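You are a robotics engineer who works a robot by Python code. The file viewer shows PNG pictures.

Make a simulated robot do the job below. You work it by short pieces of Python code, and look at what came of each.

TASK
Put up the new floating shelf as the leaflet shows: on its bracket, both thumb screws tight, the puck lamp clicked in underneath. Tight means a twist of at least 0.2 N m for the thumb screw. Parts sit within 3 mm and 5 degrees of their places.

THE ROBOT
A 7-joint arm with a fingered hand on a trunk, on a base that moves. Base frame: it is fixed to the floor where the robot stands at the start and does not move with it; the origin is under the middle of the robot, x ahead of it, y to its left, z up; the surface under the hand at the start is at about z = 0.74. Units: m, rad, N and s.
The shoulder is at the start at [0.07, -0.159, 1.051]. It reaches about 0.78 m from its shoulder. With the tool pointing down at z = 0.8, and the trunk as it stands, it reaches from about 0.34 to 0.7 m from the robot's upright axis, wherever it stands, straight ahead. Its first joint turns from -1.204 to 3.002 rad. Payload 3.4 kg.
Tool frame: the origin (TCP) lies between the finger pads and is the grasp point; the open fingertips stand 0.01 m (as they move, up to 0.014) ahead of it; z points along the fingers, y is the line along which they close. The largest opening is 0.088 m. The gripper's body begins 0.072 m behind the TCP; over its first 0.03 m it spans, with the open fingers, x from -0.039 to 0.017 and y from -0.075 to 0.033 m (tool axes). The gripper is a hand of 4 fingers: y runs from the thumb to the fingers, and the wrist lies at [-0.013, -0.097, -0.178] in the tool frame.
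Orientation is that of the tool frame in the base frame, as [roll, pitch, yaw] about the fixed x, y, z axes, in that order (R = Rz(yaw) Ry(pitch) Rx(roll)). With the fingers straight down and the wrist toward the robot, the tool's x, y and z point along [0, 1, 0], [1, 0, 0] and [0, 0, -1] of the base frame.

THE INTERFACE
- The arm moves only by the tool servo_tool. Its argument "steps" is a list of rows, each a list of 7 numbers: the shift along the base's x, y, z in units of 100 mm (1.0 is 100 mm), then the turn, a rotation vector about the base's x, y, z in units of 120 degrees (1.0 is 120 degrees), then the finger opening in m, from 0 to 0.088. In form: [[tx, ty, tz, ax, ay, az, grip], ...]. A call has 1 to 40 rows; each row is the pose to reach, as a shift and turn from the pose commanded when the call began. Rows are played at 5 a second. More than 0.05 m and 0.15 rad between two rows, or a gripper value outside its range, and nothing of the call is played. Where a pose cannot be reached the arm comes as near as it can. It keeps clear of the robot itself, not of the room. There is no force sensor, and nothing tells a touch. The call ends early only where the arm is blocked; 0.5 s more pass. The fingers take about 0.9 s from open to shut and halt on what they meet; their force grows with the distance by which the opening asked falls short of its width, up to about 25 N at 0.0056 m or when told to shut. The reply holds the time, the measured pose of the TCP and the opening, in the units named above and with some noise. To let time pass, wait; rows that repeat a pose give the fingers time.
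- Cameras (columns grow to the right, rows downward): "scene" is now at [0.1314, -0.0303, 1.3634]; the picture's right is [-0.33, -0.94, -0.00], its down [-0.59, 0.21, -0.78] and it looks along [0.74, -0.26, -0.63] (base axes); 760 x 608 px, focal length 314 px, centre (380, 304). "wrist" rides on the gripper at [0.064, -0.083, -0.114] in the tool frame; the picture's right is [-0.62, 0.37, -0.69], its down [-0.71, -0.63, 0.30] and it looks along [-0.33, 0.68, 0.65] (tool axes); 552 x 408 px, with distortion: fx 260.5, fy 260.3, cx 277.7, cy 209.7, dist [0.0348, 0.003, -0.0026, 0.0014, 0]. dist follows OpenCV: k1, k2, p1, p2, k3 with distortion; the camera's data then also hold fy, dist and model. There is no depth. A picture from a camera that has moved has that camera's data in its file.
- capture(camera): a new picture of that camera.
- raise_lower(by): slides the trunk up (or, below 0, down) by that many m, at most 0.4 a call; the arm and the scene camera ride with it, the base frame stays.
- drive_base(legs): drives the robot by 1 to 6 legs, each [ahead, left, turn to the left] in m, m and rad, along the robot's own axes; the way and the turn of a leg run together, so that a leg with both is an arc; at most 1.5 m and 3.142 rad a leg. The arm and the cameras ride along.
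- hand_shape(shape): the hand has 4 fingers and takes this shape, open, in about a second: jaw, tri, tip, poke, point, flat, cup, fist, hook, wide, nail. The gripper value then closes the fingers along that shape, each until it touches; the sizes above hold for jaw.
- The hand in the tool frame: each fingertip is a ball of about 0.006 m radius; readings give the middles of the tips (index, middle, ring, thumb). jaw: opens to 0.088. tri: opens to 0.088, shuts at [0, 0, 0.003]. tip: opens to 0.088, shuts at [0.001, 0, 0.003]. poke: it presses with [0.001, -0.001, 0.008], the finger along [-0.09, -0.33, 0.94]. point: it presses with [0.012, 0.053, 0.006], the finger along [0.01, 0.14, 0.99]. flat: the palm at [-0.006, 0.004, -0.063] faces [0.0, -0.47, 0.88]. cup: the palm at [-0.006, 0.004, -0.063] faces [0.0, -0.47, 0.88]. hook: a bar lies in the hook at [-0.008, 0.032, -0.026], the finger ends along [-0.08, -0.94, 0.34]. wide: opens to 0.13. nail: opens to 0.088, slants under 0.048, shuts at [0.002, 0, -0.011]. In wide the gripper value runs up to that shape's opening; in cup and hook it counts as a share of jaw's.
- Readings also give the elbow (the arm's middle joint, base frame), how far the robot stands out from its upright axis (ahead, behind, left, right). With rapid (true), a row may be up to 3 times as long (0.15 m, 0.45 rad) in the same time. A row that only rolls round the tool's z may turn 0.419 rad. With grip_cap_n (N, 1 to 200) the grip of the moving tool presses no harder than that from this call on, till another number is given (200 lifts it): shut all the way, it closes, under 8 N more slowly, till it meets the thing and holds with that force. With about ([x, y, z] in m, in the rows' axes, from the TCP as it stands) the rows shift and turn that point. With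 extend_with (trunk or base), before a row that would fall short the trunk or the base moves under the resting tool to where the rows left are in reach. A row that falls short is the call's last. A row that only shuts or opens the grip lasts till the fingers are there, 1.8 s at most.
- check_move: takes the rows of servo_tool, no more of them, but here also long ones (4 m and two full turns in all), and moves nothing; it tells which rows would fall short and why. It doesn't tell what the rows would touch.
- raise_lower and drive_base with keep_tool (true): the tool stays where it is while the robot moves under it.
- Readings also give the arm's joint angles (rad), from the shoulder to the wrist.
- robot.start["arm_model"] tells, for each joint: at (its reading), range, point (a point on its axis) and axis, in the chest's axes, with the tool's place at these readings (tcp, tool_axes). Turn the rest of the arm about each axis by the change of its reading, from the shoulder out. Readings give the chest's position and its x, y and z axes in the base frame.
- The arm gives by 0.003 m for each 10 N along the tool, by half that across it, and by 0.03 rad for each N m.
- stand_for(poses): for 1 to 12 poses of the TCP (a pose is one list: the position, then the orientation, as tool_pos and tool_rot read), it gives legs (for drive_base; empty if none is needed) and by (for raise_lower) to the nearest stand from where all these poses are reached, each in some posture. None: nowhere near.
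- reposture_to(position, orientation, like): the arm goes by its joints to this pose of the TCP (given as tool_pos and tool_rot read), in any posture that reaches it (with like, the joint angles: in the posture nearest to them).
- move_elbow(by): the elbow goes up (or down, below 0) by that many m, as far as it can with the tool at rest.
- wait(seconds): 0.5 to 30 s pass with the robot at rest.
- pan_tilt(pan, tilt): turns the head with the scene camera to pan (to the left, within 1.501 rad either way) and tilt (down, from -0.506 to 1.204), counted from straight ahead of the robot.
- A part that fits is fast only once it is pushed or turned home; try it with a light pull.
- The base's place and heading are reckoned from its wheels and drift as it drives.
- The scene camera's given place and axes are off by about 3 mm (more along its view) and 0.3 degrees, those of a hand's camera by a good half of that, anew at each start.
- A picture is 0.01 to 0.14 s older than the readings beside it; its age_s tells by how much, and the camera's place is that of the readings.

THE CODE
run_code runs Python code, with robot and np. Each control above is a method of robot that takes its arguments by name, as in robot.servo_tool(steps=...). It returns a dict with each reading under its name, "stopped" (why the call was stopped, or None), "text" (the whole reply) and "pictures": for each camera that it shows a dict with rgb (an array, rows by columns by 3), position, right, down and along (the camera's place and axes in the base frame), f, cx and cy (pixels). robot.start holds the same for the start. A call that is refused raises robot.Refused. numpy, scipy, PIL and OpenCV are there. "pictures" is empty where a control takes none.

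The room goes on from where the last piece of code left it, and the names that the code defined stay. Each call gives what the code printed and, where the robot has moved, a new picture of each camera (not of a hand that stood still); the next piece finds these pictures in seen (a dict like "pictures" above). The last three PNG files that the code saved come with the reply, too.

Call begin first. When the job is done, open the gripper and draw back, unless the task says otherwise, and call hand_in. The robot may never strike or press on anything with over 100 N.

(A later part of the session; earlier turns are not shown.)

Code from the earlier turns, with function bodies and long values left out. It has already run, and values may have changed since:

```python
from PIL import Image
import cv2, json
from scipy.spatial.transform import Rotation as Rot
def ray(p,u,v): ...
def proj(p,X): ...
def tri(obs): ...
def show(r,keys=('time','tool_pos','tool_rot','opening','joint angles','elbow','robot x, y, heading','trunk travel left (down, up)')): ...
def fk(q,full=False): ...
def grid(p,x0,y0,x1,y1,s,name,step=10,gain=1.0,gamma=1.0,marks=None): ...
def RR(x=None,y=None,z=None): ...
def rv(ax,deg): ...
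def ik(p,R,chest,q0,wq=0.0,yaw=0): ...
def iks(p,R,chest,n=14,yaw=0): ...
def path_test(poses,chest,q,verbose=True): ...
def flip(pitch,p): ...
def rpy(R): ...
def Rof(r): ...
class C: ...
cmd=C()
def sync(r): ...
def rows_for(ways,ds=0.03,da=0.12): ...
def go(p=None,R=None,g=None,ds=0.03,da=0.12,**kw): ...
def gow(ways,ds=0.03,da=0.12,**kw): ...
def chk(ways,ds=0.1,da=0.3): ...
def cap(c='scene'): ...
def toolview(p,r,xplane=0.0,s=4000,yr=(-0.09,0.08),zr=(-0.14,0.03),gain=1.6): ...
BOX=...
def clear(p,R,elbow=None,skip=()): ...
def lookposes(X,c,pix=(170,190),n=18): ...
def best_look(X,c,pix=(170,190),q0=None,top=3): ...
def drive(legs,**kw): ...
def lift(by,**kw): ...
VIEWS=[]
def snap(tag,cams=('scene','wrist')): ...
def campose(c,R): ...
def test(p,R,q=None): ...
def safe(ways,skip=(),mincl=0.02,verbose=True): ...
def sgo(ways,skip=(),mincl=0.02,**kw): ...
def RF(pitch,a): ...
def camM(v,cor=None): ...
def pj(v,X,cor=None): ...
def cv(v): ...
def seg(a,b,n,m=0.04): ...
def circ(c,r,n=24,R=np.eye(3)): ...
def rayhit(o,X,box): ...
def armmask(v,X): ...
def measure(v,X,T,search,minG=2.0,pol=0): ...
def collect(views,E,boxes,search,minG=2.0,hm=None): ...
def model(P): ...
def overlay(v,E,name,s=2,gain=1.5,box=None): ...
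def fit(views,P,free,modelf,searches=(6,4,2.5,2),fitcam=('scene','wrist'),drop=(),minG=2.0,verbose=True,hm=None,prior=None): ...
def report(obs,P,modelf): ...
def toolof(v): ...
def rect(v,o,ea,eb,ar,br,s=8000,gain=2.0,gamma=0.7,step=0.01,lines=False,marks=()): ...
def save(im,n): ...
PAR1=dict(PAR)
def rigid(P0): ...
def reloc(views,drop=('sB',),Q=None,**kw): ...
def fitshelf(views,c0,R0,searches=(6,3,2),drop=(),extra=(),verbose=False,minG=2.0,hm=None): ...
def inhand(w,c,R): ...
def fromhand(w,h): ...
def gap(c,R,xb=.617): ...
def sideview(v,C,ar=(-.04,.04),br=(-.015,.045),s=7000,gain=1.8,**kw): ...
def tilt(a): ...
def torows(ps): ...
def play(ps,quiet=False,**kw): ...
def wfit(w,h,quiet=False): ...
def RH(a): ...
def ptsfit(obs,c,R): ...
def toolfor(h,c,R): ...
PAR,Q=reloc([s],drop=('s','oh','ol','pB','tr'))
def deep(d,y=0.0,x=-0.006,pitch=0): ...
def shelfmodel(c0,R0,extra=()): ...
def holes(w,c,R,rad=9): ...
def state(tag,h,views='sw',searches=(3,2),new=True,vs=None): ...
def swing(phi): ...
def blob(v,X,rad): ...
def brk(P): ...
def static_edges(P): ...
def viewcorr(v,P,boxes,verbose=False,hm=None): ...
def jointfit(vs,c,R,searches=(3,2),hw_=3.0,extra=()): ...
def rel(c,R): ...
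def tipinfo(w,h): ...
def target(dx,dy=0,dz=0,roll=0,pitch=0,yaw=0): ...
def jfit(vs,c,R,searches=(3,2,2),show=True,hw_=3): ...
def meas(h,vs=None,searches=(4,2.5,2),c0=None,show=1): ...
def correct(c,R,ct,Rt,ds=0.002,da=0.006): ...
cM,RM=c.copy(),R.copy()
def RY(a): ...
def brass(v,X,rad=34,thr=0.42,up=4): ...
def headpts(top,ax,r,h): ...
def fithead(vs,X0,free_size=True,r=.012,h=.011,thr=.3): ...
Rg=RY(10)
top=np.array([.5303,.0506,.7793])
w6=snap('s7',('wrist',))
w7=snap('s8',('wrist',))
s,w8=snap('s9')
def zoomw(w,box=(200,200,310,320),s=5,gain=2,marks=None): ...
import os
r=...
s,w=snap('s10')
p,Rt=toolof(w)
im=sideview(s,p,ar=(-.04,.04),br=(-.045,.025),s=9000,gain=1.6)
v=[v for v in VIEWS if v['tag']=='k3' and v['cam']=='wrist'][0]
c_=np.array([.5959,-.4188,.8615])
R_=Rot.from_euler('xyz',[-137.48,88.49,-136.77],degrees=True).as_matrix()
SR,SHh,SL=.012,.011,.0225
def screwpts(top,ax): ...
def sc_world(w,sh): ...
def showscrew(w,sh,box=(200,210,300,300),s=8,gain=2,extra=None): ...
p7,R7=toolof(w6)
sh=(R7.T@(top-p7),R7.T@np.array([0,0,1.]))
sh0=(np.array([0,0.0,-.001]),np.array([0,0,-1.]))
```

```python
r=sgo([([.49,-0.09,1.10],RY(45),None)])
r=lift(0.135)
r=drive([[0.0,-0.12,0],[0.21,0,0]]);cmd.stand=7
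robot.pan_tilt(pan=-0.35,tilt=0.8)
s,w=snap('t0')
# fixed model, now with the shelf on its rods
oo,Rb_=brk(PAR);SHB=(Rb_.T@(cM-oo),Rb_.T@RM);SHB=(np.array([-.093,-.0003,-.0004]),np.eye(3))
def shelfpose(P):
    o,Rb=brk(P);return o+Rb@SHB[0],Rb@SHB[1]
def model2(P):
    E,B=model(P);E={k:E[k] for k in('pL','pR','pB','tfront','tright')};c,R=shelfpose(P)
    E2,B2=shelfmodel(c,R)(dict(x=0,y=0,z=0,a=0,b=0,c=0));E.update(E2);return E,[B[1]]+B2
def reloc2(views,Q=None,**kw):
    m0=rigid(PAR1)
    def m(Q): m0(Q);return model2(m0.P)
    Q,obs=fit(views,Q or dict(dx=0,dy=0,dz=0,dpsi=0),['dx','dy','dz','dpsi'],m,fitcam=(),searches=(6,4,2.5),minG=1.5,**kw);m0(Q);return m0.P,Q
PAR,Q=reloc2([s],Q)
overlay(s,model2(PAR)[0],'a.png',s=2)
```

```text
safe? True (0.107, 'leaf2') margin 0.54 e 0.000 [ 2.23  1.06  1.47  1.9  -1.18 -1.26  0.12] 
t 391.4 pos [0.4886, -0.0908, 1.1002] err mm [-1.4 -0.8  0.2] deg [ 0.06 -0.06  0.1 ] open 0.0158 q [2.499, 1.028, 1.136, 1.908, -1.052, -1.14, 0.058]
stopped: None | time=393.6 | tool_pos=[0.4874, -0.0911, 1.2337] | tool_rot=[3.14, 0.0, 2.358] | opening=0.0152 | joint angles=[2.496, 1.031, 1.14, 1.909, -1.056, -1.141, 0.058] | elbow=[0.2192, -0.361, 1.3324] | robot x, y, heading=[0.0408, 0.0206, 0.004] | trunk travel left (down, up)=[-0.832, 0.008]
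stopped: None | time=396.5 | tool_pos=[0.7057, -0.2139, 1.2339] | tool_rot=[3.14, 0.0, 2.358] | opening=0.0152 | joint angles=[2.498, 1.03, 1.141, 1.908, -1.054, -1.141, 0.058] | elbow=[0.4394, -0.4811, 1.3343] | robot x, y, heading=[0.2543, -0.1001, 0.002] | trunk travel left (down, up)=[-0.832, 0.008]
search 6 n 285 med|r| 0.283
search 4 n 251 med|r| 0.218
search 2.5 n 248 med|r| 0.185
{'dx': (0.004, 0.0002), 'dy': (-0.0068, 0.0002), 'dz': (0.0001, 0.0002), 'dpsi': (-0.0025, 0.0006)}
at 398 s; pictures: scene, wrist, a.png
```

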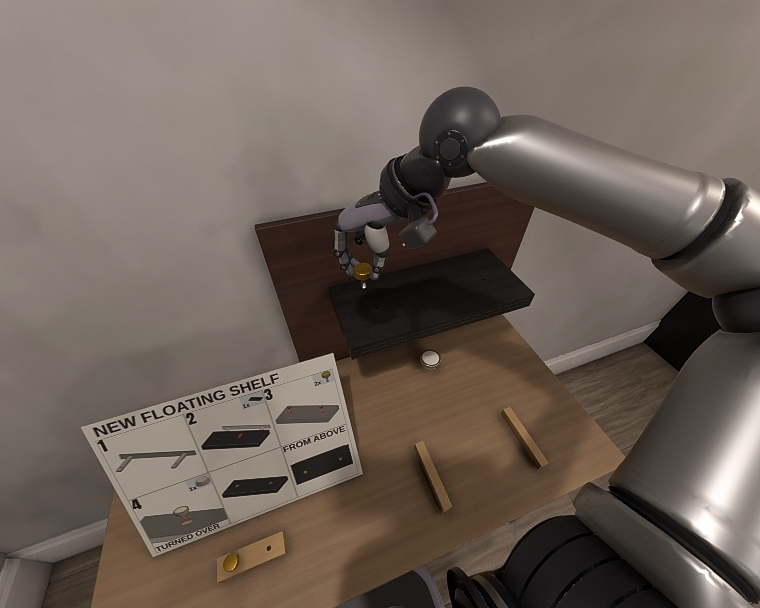

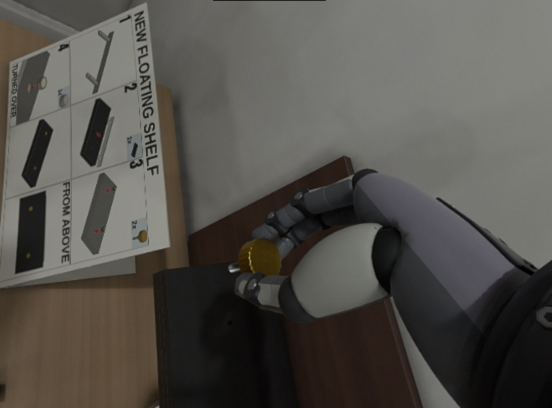

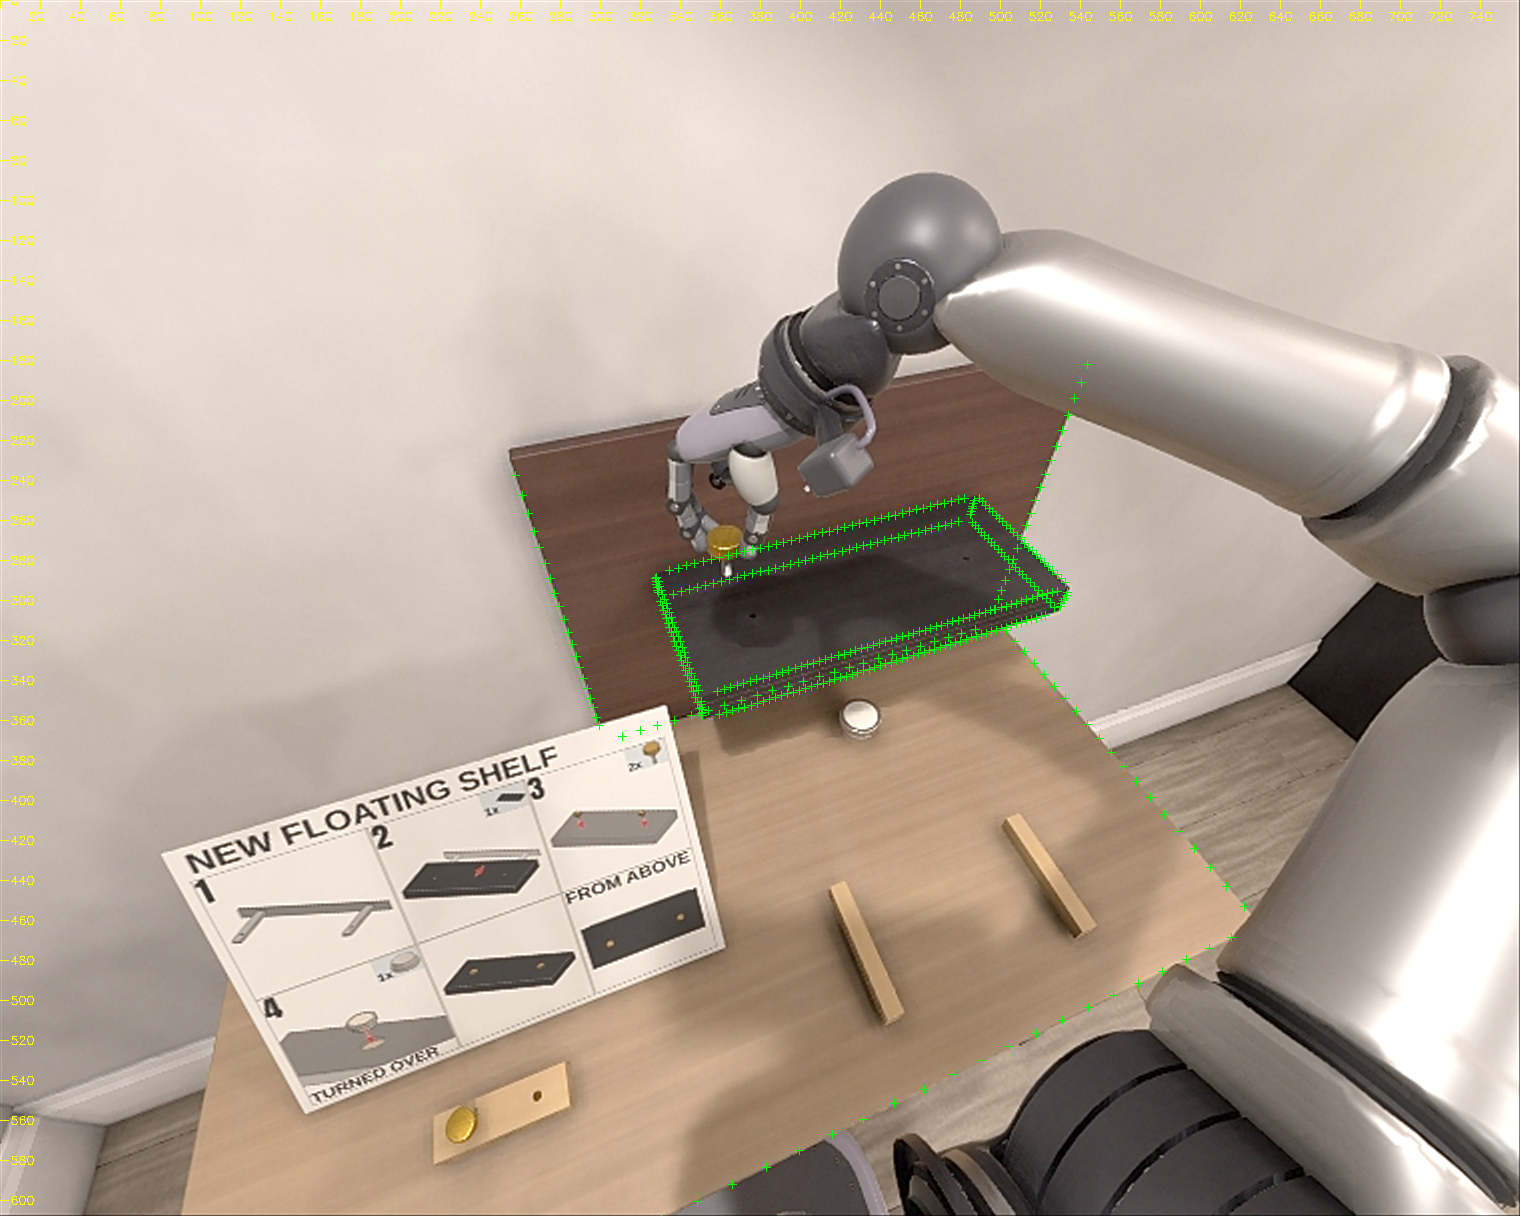

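```python
cM,RM=shelfpose(PAR);HL=cM+RM@np.array([-.01,.13,.019]);HRt=cM+RM@np.array([-.01,-.13,.019]);print(HL)
BOX['shelf']=([.735,-.61,.99],[.92,-.18,1.03]);TIP=0.0325
def holeat(w,H,rad=8):
    b=blob(w,H,rad);o,d=ray(cv(w),*b[0]);X=o+d*(H[2]-o[2])/d[2];return X,b
def showhole(w,H,sh=None,box=(190,235,280,305),s=9,gain=4):
    return showscrew(w,sh or sh0,box=box,s=s,gain=gain,extra=circ(H,.0035,12))
r=sgo([(HL+[-.03,0,.12],RY(45),None),(HL+[0,0,TIP+.022],RY(-10),None)],mincl=0.015,ds=0.02);w1=snap('t1',('wrist',));X1,b1=holeat(w1,HL);print(X1-HL,b1,toolof(w1)[0]-cmd.p)
r=sgo([(None,RY(70),None)],mincl=0.015);s,w2=snap('t2');X2,b2=holeat(w2,HL);print(X2-HL,b2,toolof(w2)[0]-cmd.p)
print(tri([(cv(w1),*b1[0]),(cv(w2),*b2[0])]))
save(np.hstack([showhole(w1,HL),showhole(w2,HL)]),'a.png')
```

```text
[ 0.8149 -0.2676  1.029 ]
safe? True (0.032, 'panel') margin 0.66 e 0.000 [ 2.14  0.88  1.02  1.83 -1.86 -1.1   1.2 ] 
t 401.9 pos [0.8148, -0.2652, 1.0829] err mm [-0.1  2.4 -0.6] deg [ 0.1  -0.4  -0.13] open 0.0151 q [2.335, 0.784, 0.766, 1.847, -1.763, -0.955, 1.26]
[0.0015 0.0004 0.    ] (array([215.8961, 274.82  ]), np.float64(9.763450620257323)) [ 0.0015  0.0013 -0.0001]
safe? True (0.027, 'panel') margin 0.70 e 0.000 [ 1.95  0.88  1.16  1.37 -0.81 -1.08 -0.94] 
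t 405.4 pos [0.8148, -0.2651, 1.0825] err mm [-0.1  2.5 -1. ] deg [ 0.24  0.22 -0.03] open 0.0151 q [1.915, 0.899, 1.211, 1.375, -0.846, -1.094, -0.916]
[-0.0013 -0.0006  0.    ] (array([213.9486, 275.808 ]), np.float64(14.755643469337475)) [-0.0011  0.0006  0.0005]
(array([ 0.8158, -0.2676,  1.0274]), [[-1.1, 1.3], [1.5, 0.6]])
at 406 s; pictures: scene, wrist, t.png, a.png
```

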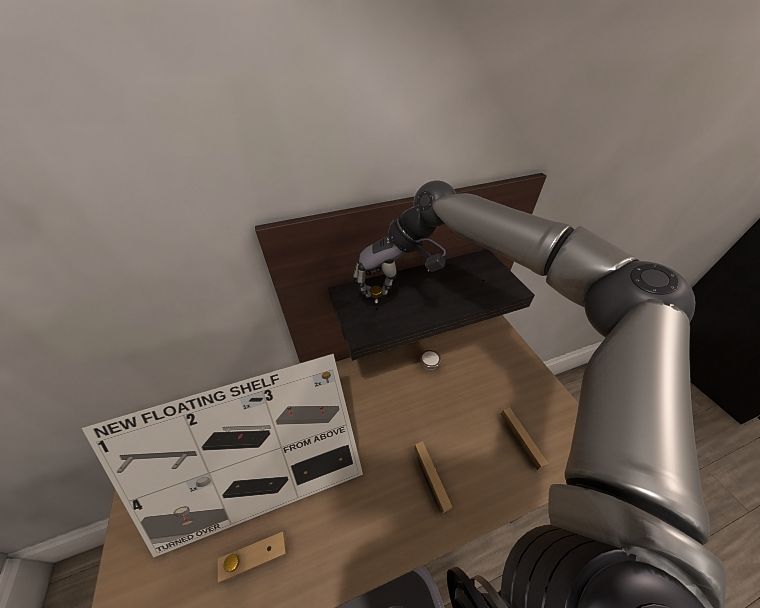

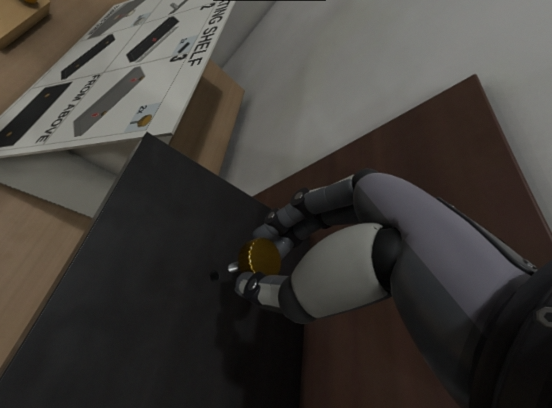

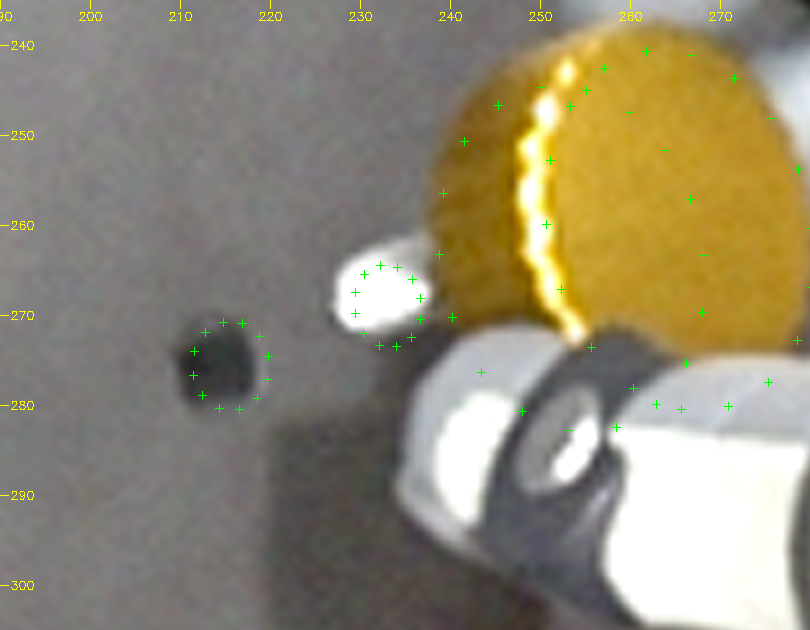

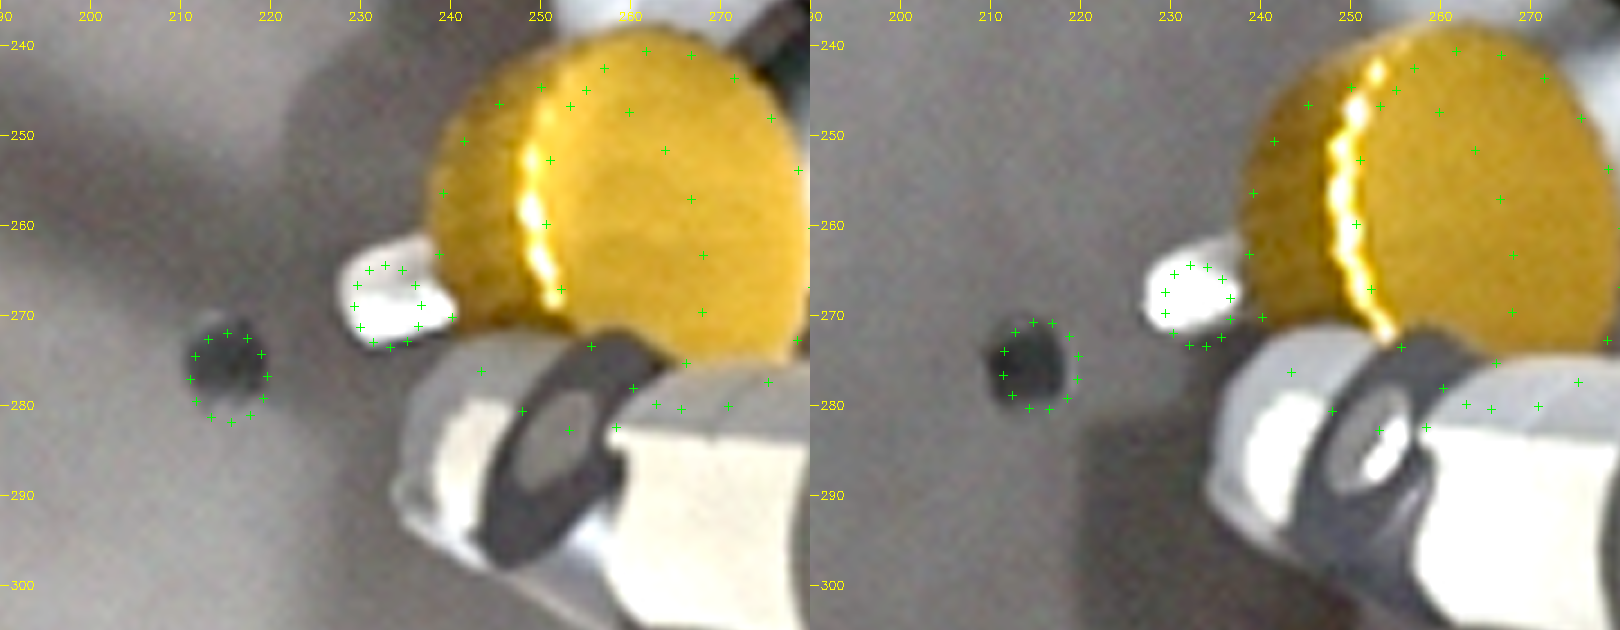

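```python
def pix2tool(w,uv,z):
    p,Rt=toolof(w);o,d=ray(cv(w),*uv);o=Rt.T@(o-p);d=Rt.T@d;return o+d*(z-o[2])/d[2]
def showscrew(w,sh,box=(200,210,300,300),s=8,gain=2,extra=None):
    P_=screwpts(*sc_world(w,sh));m=[pj(w,P_['top'][::2]),pj(w,P_['bot'][::2]),pj(w,P_['tip'])]
    if extra is not None: m.append(pj(w,extra))
    a=(np.clip(w['rgb']/255.*gain,0,1)**.6*255).astype(np.uint8);x0,y0,x1,y1=box
    im=cv2.warpAffine(a,np.array([[s,0,-x0*s],[0,s,-y0*s]],float),((x1-x0)*s,(y1-y0)*s),flags=cv2.INTER_CUBIC)
    for u in range(-(-x0//10)*10,x1,10): cv2.line(im,((u-x0)*s,0),((u-x0)*s,8),(255,255,0));cv2.putText(im,str(u),((u-x0)*s-12,20),0,.4,(255,255,0))
    for v in range(-(-y0//10)*10,y1,10): cv2.line(im,(0,(v-y0)*s),(8,(v-y0)*s),(255,255,0));cv2.putText(im,str(v),(10,(v-y0)*s+4),0,.4,(255,255,0))
    for u,v in np.vstack(m): cv2.circle(im,(int(round((u-x0)*s)),int(round((v-y0)*s))),2,(0,255,0),-1)
    return im
tip=pix2tool(w2,(231.5,267.4),TIP-.0005);print(tip)
sh1=(np.array([tip[0],tip[1],-.001]),np.array([0,0,-1.]))
def holeoff(w,H,rad=7):
    """hole in tool axes, from its pixel and the commanded height"""
    hz=cmd.p[2]-H[2];p,Rt=toolof(w);b=blob(w,p+Rt@np.array([tip[0],tip[1],hz]),rad);return pix2tool(w,b[0],hz),b[0]
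ho,uv=holeoff(w2,HL);print(ho,uv)
r=go(cmd.p+cmd.R@np.r_[(ho-tip)[:2],0]+[0,0,-.012],ds=0.003);w=snap('t3',('wrist',));ho,uv=holeoff(w,HL,6);print(ho,uv,toolof(w)[0]-cmd.p)
p,Rt=toolof(w)
save(np.hstack([showhole(w2,HL,sh1,gain=2.5),showhole(w,p+Rt@ho,sh1,gain=2.5)]),'a.png')
```

```text
[0.0016 0.     0.032 ]
[-0.0001 -0.0015  0.0545] [213.7659 275.6443]
t 407.4 pos [0.8151, -0.2695, 1.0723] err mm [-0.9  0.1  0.8] deg [ 0.26  0.27 -0.03] open 0.0155 q [1.894, 0.901, 1.203, 1.372, -0.843, -1.077, -0.935]
[ 0.0019 -0.0006  0.0425] [221.8504 270.2475] [ 0.0008  0.0009 -0.0008]
at 408 s; pictures: scene, wrist, a.png
```

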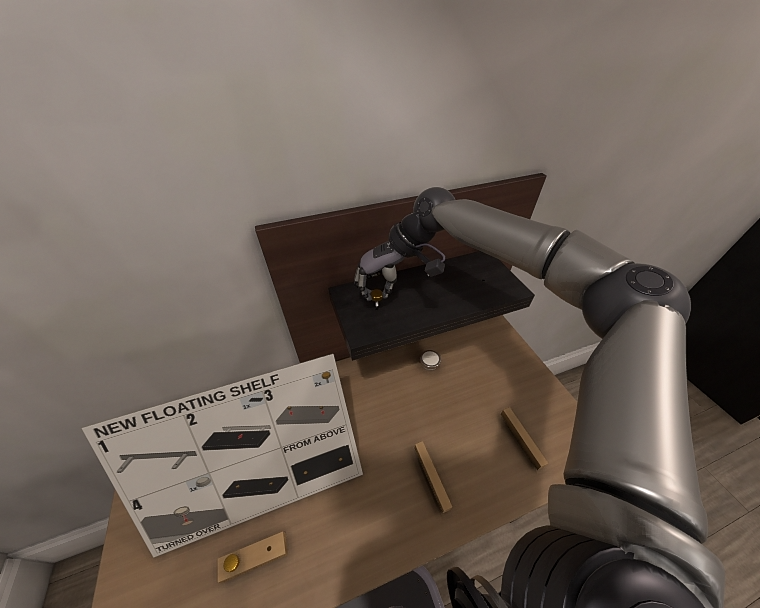

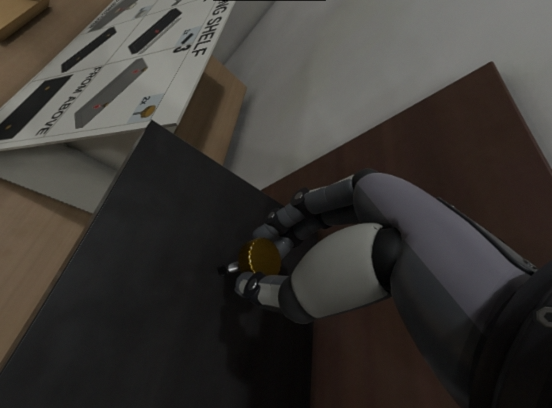

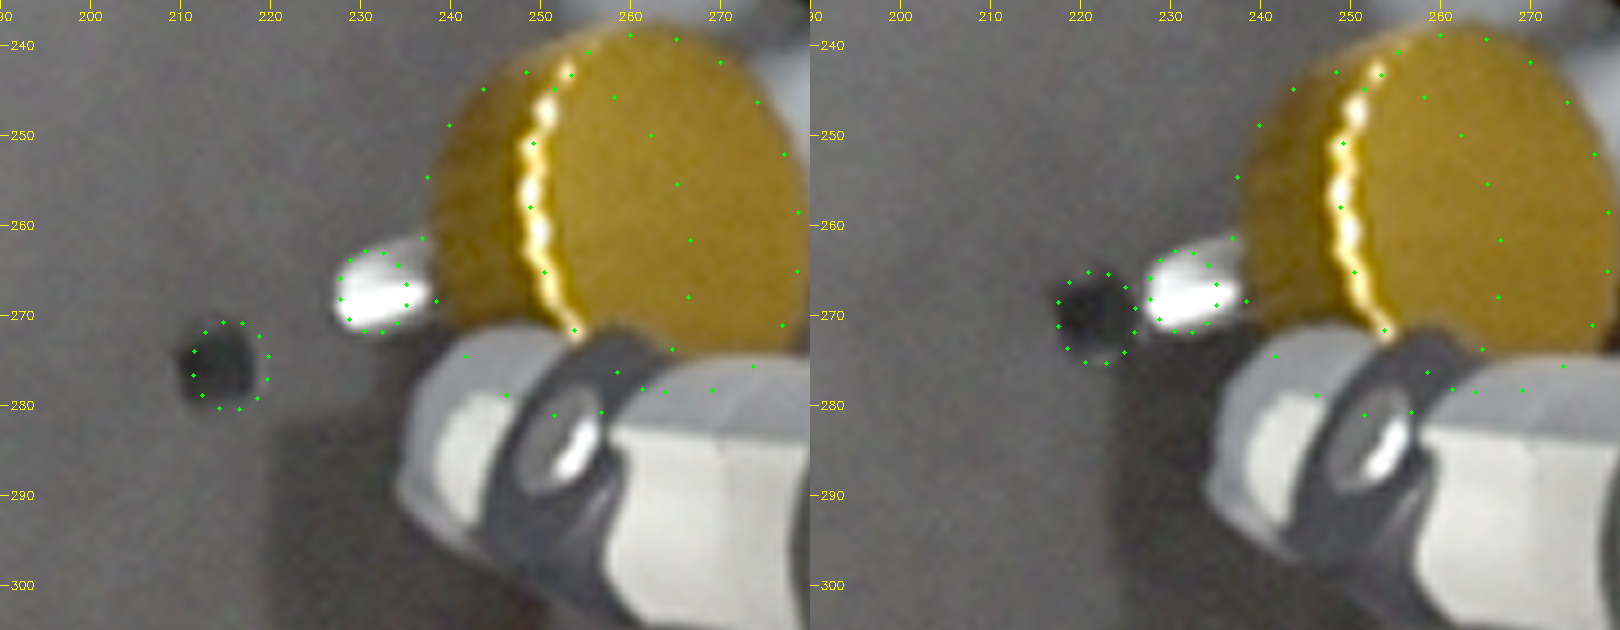

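```python
ims=[]
p0=cmd.p+cmd.R@np.array([0.0001,-.0003,0])
for hgt in (.003,-.001,-.005):
    r=go([p0[0],p0[1],HL[2]+TIP+hgt],ds=0.001);w=snap('t4',('wrist',));ims.append(showhole(w,HL,sh1,gain=2.5,box=(210,235,290,295),s=8))
save(np.hstack(ims),'a.png')
```

```text
t 410.1 pos [0.8161, -0.2677, 1.0651] err mm [0.3 2.1 0.6] deg [ 0.26  0.27 -0.03] open 0.0155 q [1.883, 0.902, 1.197, 1.375, -0.845, -1.061, -0.944]
t 411.9 pos [0.8164, -0.2686, 1.0616] err mm [0.6 1.2 1.1] deg [ 0.26  0.27 -0.03] open 0.0155 q [1.876, 0.902, 1.196, 1.374, -0.843, -1.054, -0.949]
t 413.4 pos [0.8163, -0.2686, 1.0584] err mm [0.5 1.2 1.9] deg [ 0.26  0.27 -0.03] open 0.0155 q [1.871, 0.902, 1.192, 1.377, -0.843, -1.047, -0.953]
at 414 s; pictures: scene, wrist, a.png
```

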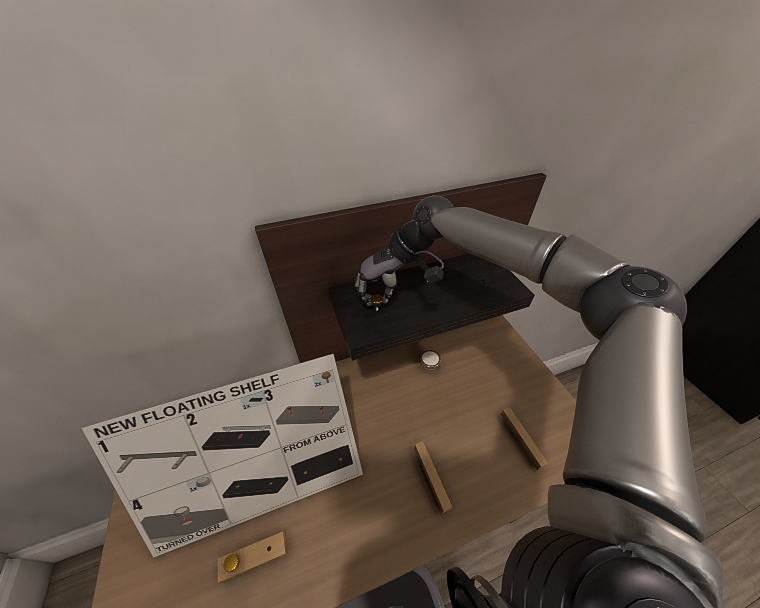

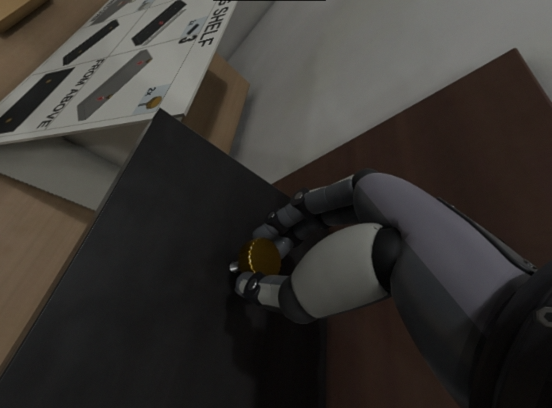

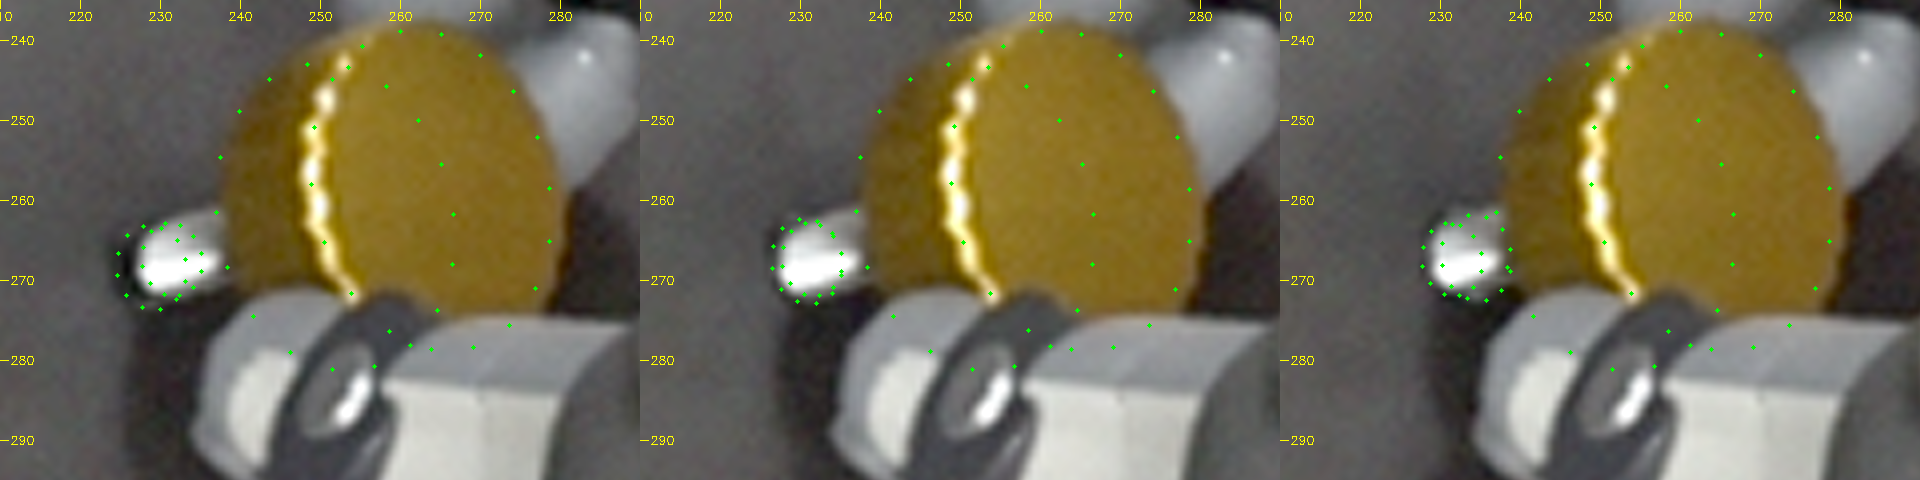

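```python
def headpix(w,thr=.36):
    p,Rt=toolof(w);hull=brass(w,p+Rt@np.array([0,0,.003]),thr=thr);return (hull@np.array([[1,0],[-1,0],[0,-1]]).T).max(0)*[1,-1,-1]
ims=[]
print(headpix(w))
for hgt in (-.010,-.013,-.015,-.017):
    r=go([p0[0],p0[1],HL[2]+TIP+hgt],ds=0.001,quiet=True);w=snap('t5',('wrist',));ims.append(showhole(w,HL,sh1,gain=2.5,box=(220,230,290,295),s=7))
    print(hgt,'z-shelf %.4f'%(toolof(w)[0][2]-HL[2]),((toolof(w)[0]-cmd.p)*1000).round(1),headpix(w),r['fingertips'])
save(np.hstack(ims),'a.png')
```

```text
[280.25 240.75 238.5 ]
-0.01 z-shelf 0.0244 [ 0.2 -0.   1.9] [280.25 245.25 238.25] [[0.008, 0.014, 0.0029], [-0.0068, 0.0145, 0.0022], [-0.0206, -0.0047, -0.0554], [-0.0001, -0.0157, 0.0029]]
-0.013 z-shelf 0.0208 [0.5 0.6 1.3] [280.25 246.25 238.5 ] [[0.008, 0.014, 0.0029], [-0.0068, 0.0145, 0.0022], [-0.0206, -0.0047, -0.0554], [-0.0001, -0.0157, 0.0029]]
-0.015 z-shelf 0.0187 [1.6 2.  1.2] [280.5  239.75 238.  ] [[0.008, 0.0153, 0.0022], [-0.0062, 0.0144, 0.0031], [-0.0206, -0.0047, -0.0554], [-0.0001, -0.0157, 0.0029]]
-0.017 z-shelf 0.0167 [1.5 1.  1.2] [281.   240.25 238.25] [[0.008, 0.0153, 0.0022], [-0.0062, 0.0144, 0.0031], [-0.0206, -0.0047, -0.0554], [-0.0001, -0.0157, 0.0029]]
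at 419 s; pictures: scene, wrist, a.png
```

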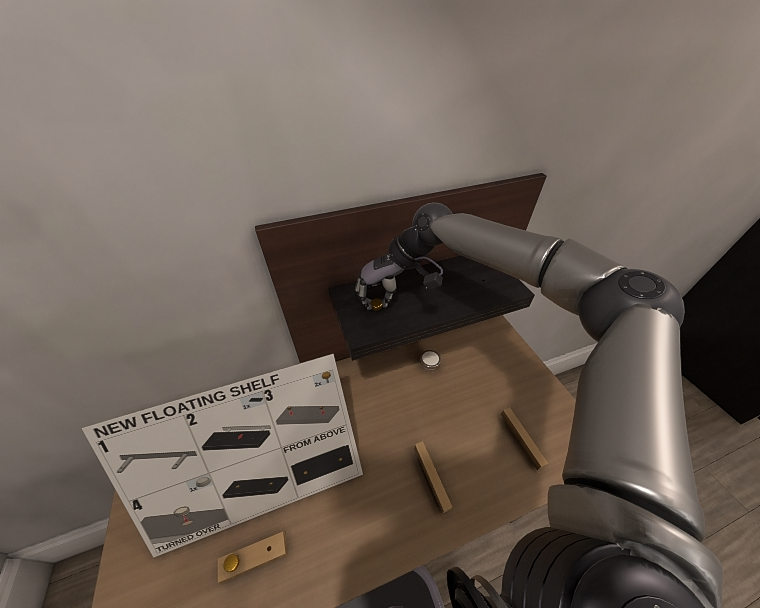

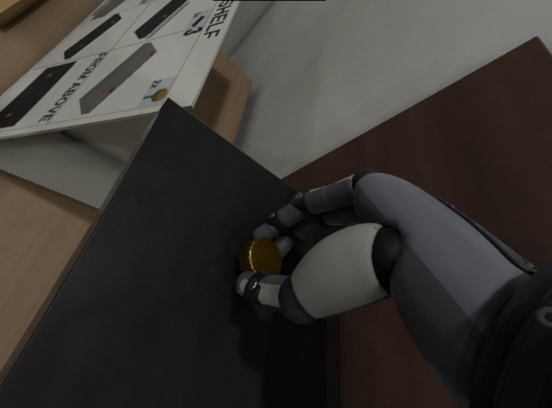

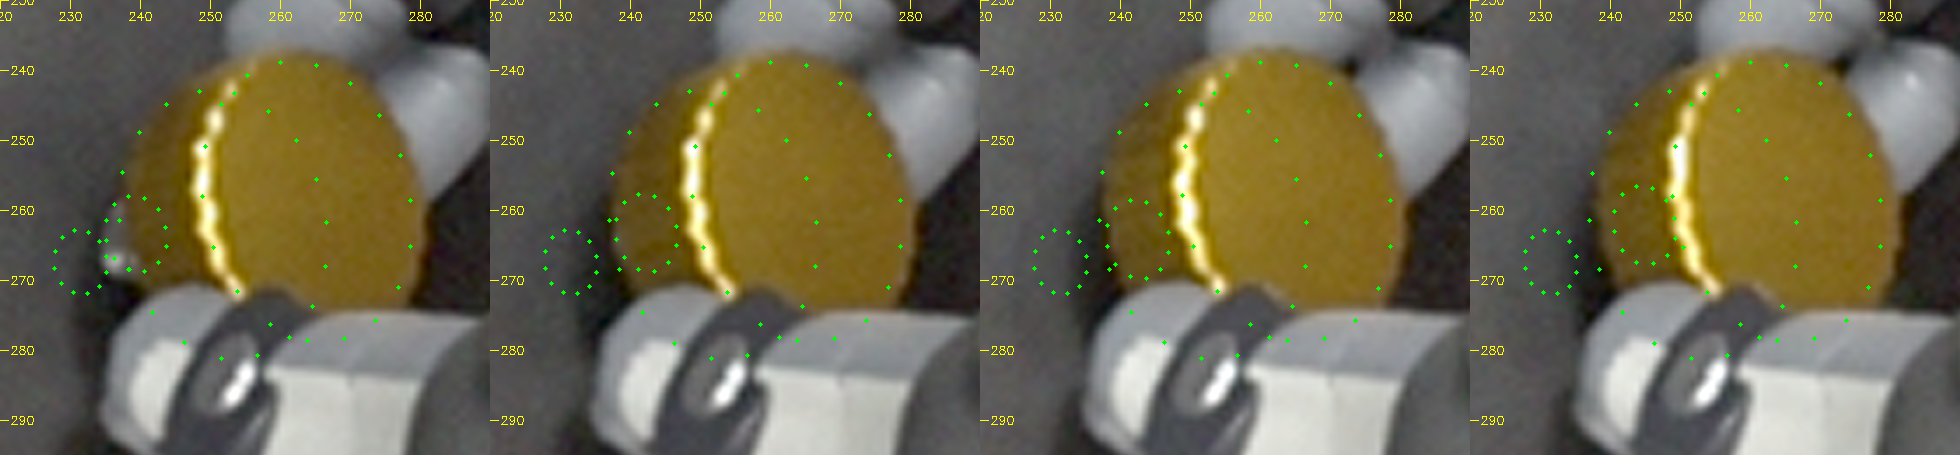

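```python
ims=[ims[-1]]
for hgt in (-.0185,-.020):
    r=go([p0[0],p0[1],HL[2]+TIP+hgt],ds=0.001,quiet=True);w=snap('t5',('wrist',));ims.append(showhole(w,HL,sh1,gain=2.5,box=(220,230,290,295),s=7))
    print(hgt,'z-shelf %.4f'%(toolof(w)[0][2]-HL[2]),((toolof(w)[0]-cmd.p)*1000).round(1),headpix(w),r['fingertips'])
s=snap('t6',('scene',))
save(np.hstack(ims),'a.png');save(sideview(s,HL,ar=(-.04,.04),br=(-.02,.05),s=8000,gain=2.5),'b.png')
```

```text
-0.0185 z-shelf 0.0164 [1.6 1.  2.4] [281.   249.75 237.75] [[0.008, 0.0153, 0.0022], [-0.0062, 0.0144, 0.0031], [-0.0206, -0.0047, -0.0554], [-0.0001, -0.0157, 0.0029]]
-0.02 z-shelf 0.0163 [-0.7  1.1  3.8] [281.25 246.25 237.75] [[0.008, 0.0153, 0.0022], [-0.0062, 0.0144, 0.0031], [-0.0206, -0.0047, -0.0554], [-0.0001, -0.0157, 0.0029]]
elev 47 dist 0.66
at 422 s; pictures: scene, wrist, a.png, b.png
```

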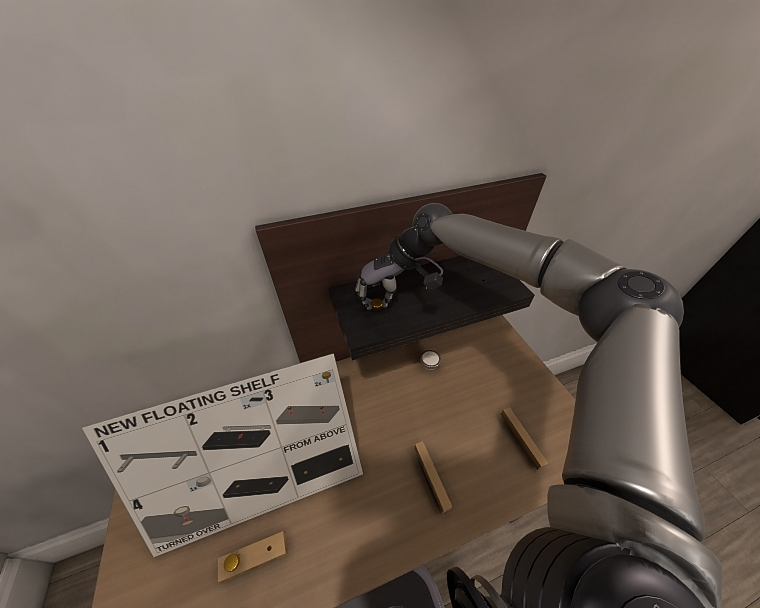

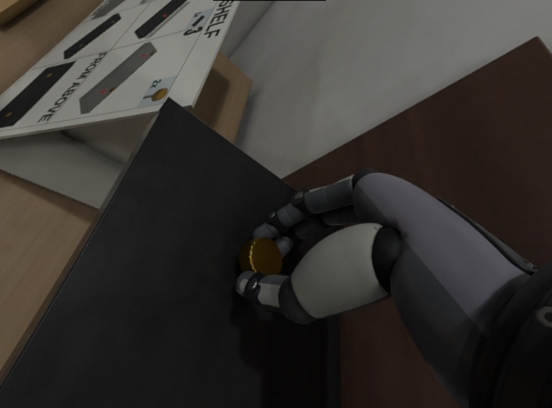

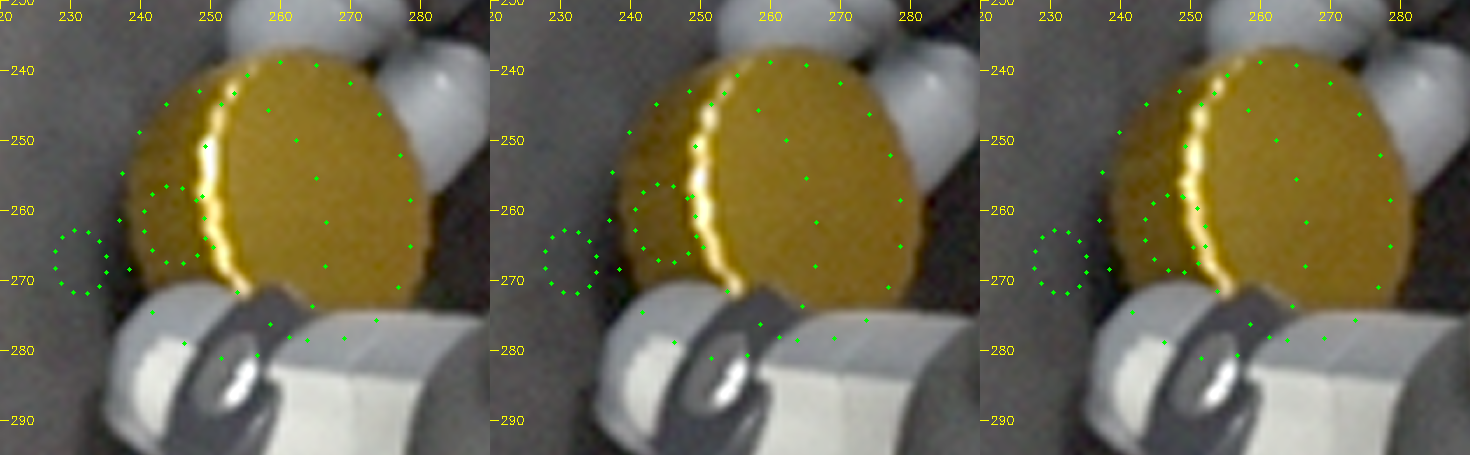

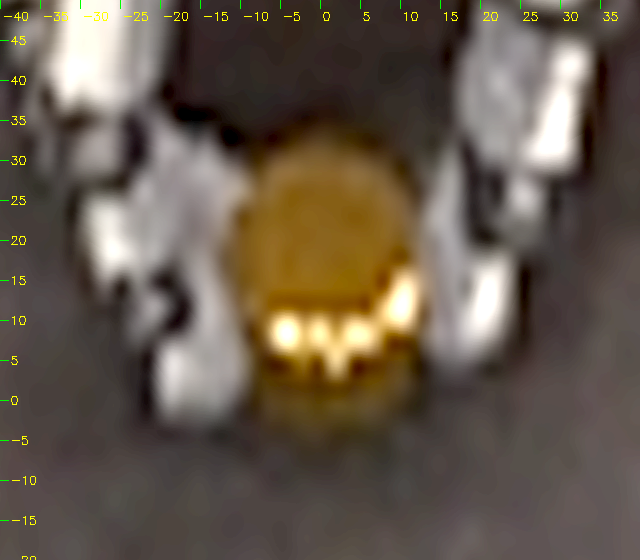

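```python
off=np.array([.0012,0.0002,0]);A=cmd.p+cmd.R@off;A[2]=HL[2];print(A-HL)
def at(a,hz,off=off): R=RY(a);return A+[0,0,hz]-R@off,R
def turn(a0,a1,h0,h1,g=None,step=7,off=off,**kw):
    n=int(np.ceil(abs(a1-a0)/step))
    return play([(*at(a0+(a1-a0)*i/n,h0+(h1-h0)*i/n,off),cmd.g if g is None else g) for i in range(1,n+1)],**kw)
def headz(s,H,zg=.016):
    """height of the head's top over the shelf, from the brass patch in the head camera"""
    u,v=pj(s,H+[0,0,zg-.005])[0];u0,v0=int(round(u)),int(round(v));a=s['rgb'][v0-11:v0+12,u0-11:u0+12].astype(float)
    d=np.clip((a[...,0]-a[...,2]-12)/22,0,1);yy,xx=np.mgrid[-11:12,-11:12];m=np.array([u0+(d*xx).sum()/d.sum(),v0+(d*yy).sum()/d.sum()])
    q0,q1=pj(s,[H,H+[0,0,.02]]);e=(q1-q0)/.02;z=(m-q0)@e/(e@e)
    return round(z+.0055,5),round(float(np.cross(np.r_[e/np.linalg.norm(e),0],np.r_[m-q0,0])[2]),2),round(d.sum(),1)
print(safe([(*at(a,.014),None) for a in (35,0,-35,-70)],skip=('shelf',),mincl=0.0),headz(s,HL))
r=turn(70,-70,.0135,.013);w=snap('u0',('wrist',));print('z-shelf %.4f'%(toolof(w)[0][2]-HL[2]),((toolof(w)[0]-cmd.p)*1000).round(1),headpix(w),r['fingertips'])
r=go(at(-70,.0155)[0],quiet=True);r=go(g=0.044,quiet=True);r=go(g=0.044,quiet=True)
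r=turn(-70,70,.0155,.0155,step=15);s,w2=snap('u1');print(headz(s,HL),headpix(w2),toolof(w2)[0][2]-HL[2])
save(np.hstack([showhole(v,HL,sh1,gain=2.5,box=(215,220,305,310),s=7) for v in (w,w2)]+[cv2.resize(sideview(s,HL,ar=(-.04,.04),br=(-.03,.05),s=8000,gain=2.5),(630,630))]),'a.png')
```

```text
[-0.0002 -0.0017  0.    ]
safe? True (0.027, 'panel') margin 0.66 e 0.000 [ 2.27  0.26  0.53  1.56 -1.36 -1.25  2.16] 
True (np.float64(0.0213), 0.46, np.float64(97.7))
t 426.2 pos [0.814, -0.2692, 1.0445] err mm [0.4 0.5 2.4] deg [ 0.09 -0.08  0.49] open 0.0162 q [2.199, 0.499, 0.749, 1.682, -1.669, -1.319, 2.032]
t 427.1 pos [0.814, -0.269, 1.0443] err mm [0.4 0.5 2.3] deg [ 0.02 -0.12  0.4 ] open 0.0162 q [2.155, 0.428, 0.766, 1.569, -1.562, -1.442, 2.175]
z-shelf 0.0165 [0.2 1.5 3.5] [278.25 247.75 236.5 ] [[0.0075, 0.0141, 0.0033], [-0.0069, 0.0124, 0.0032], [-0.0206, -0.0047, -0.0554], [-0.0001, -0.0157, 0.0029]]
t 432.1 pos [0.8144, -0.2698, 1.0456] err mm [-1.2  0.3  1.1] deg [0.17 0.09 0.16] open 0.0442 q [1.979, 0.946, 1.042, 1.524, -0.939, -0.845, -0.658]
t 432.9 pos [0.8152, -0.2687, 1.0463] err mm [-0.6  1.1  1.8] deg [0.07 0.28 0.43] open 0.0442 q [1.895, 0.892, 1.127, 1.377, -0.801, -1.016, -0.988]
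(np.float64(0.02069), 0.44, np.float64(107.0)) [280.75 241.5  236.5 ] 0.017377503825836138
elev 47 dist 0.66
at 433 s; pictures: scene, wrist, a.png
```

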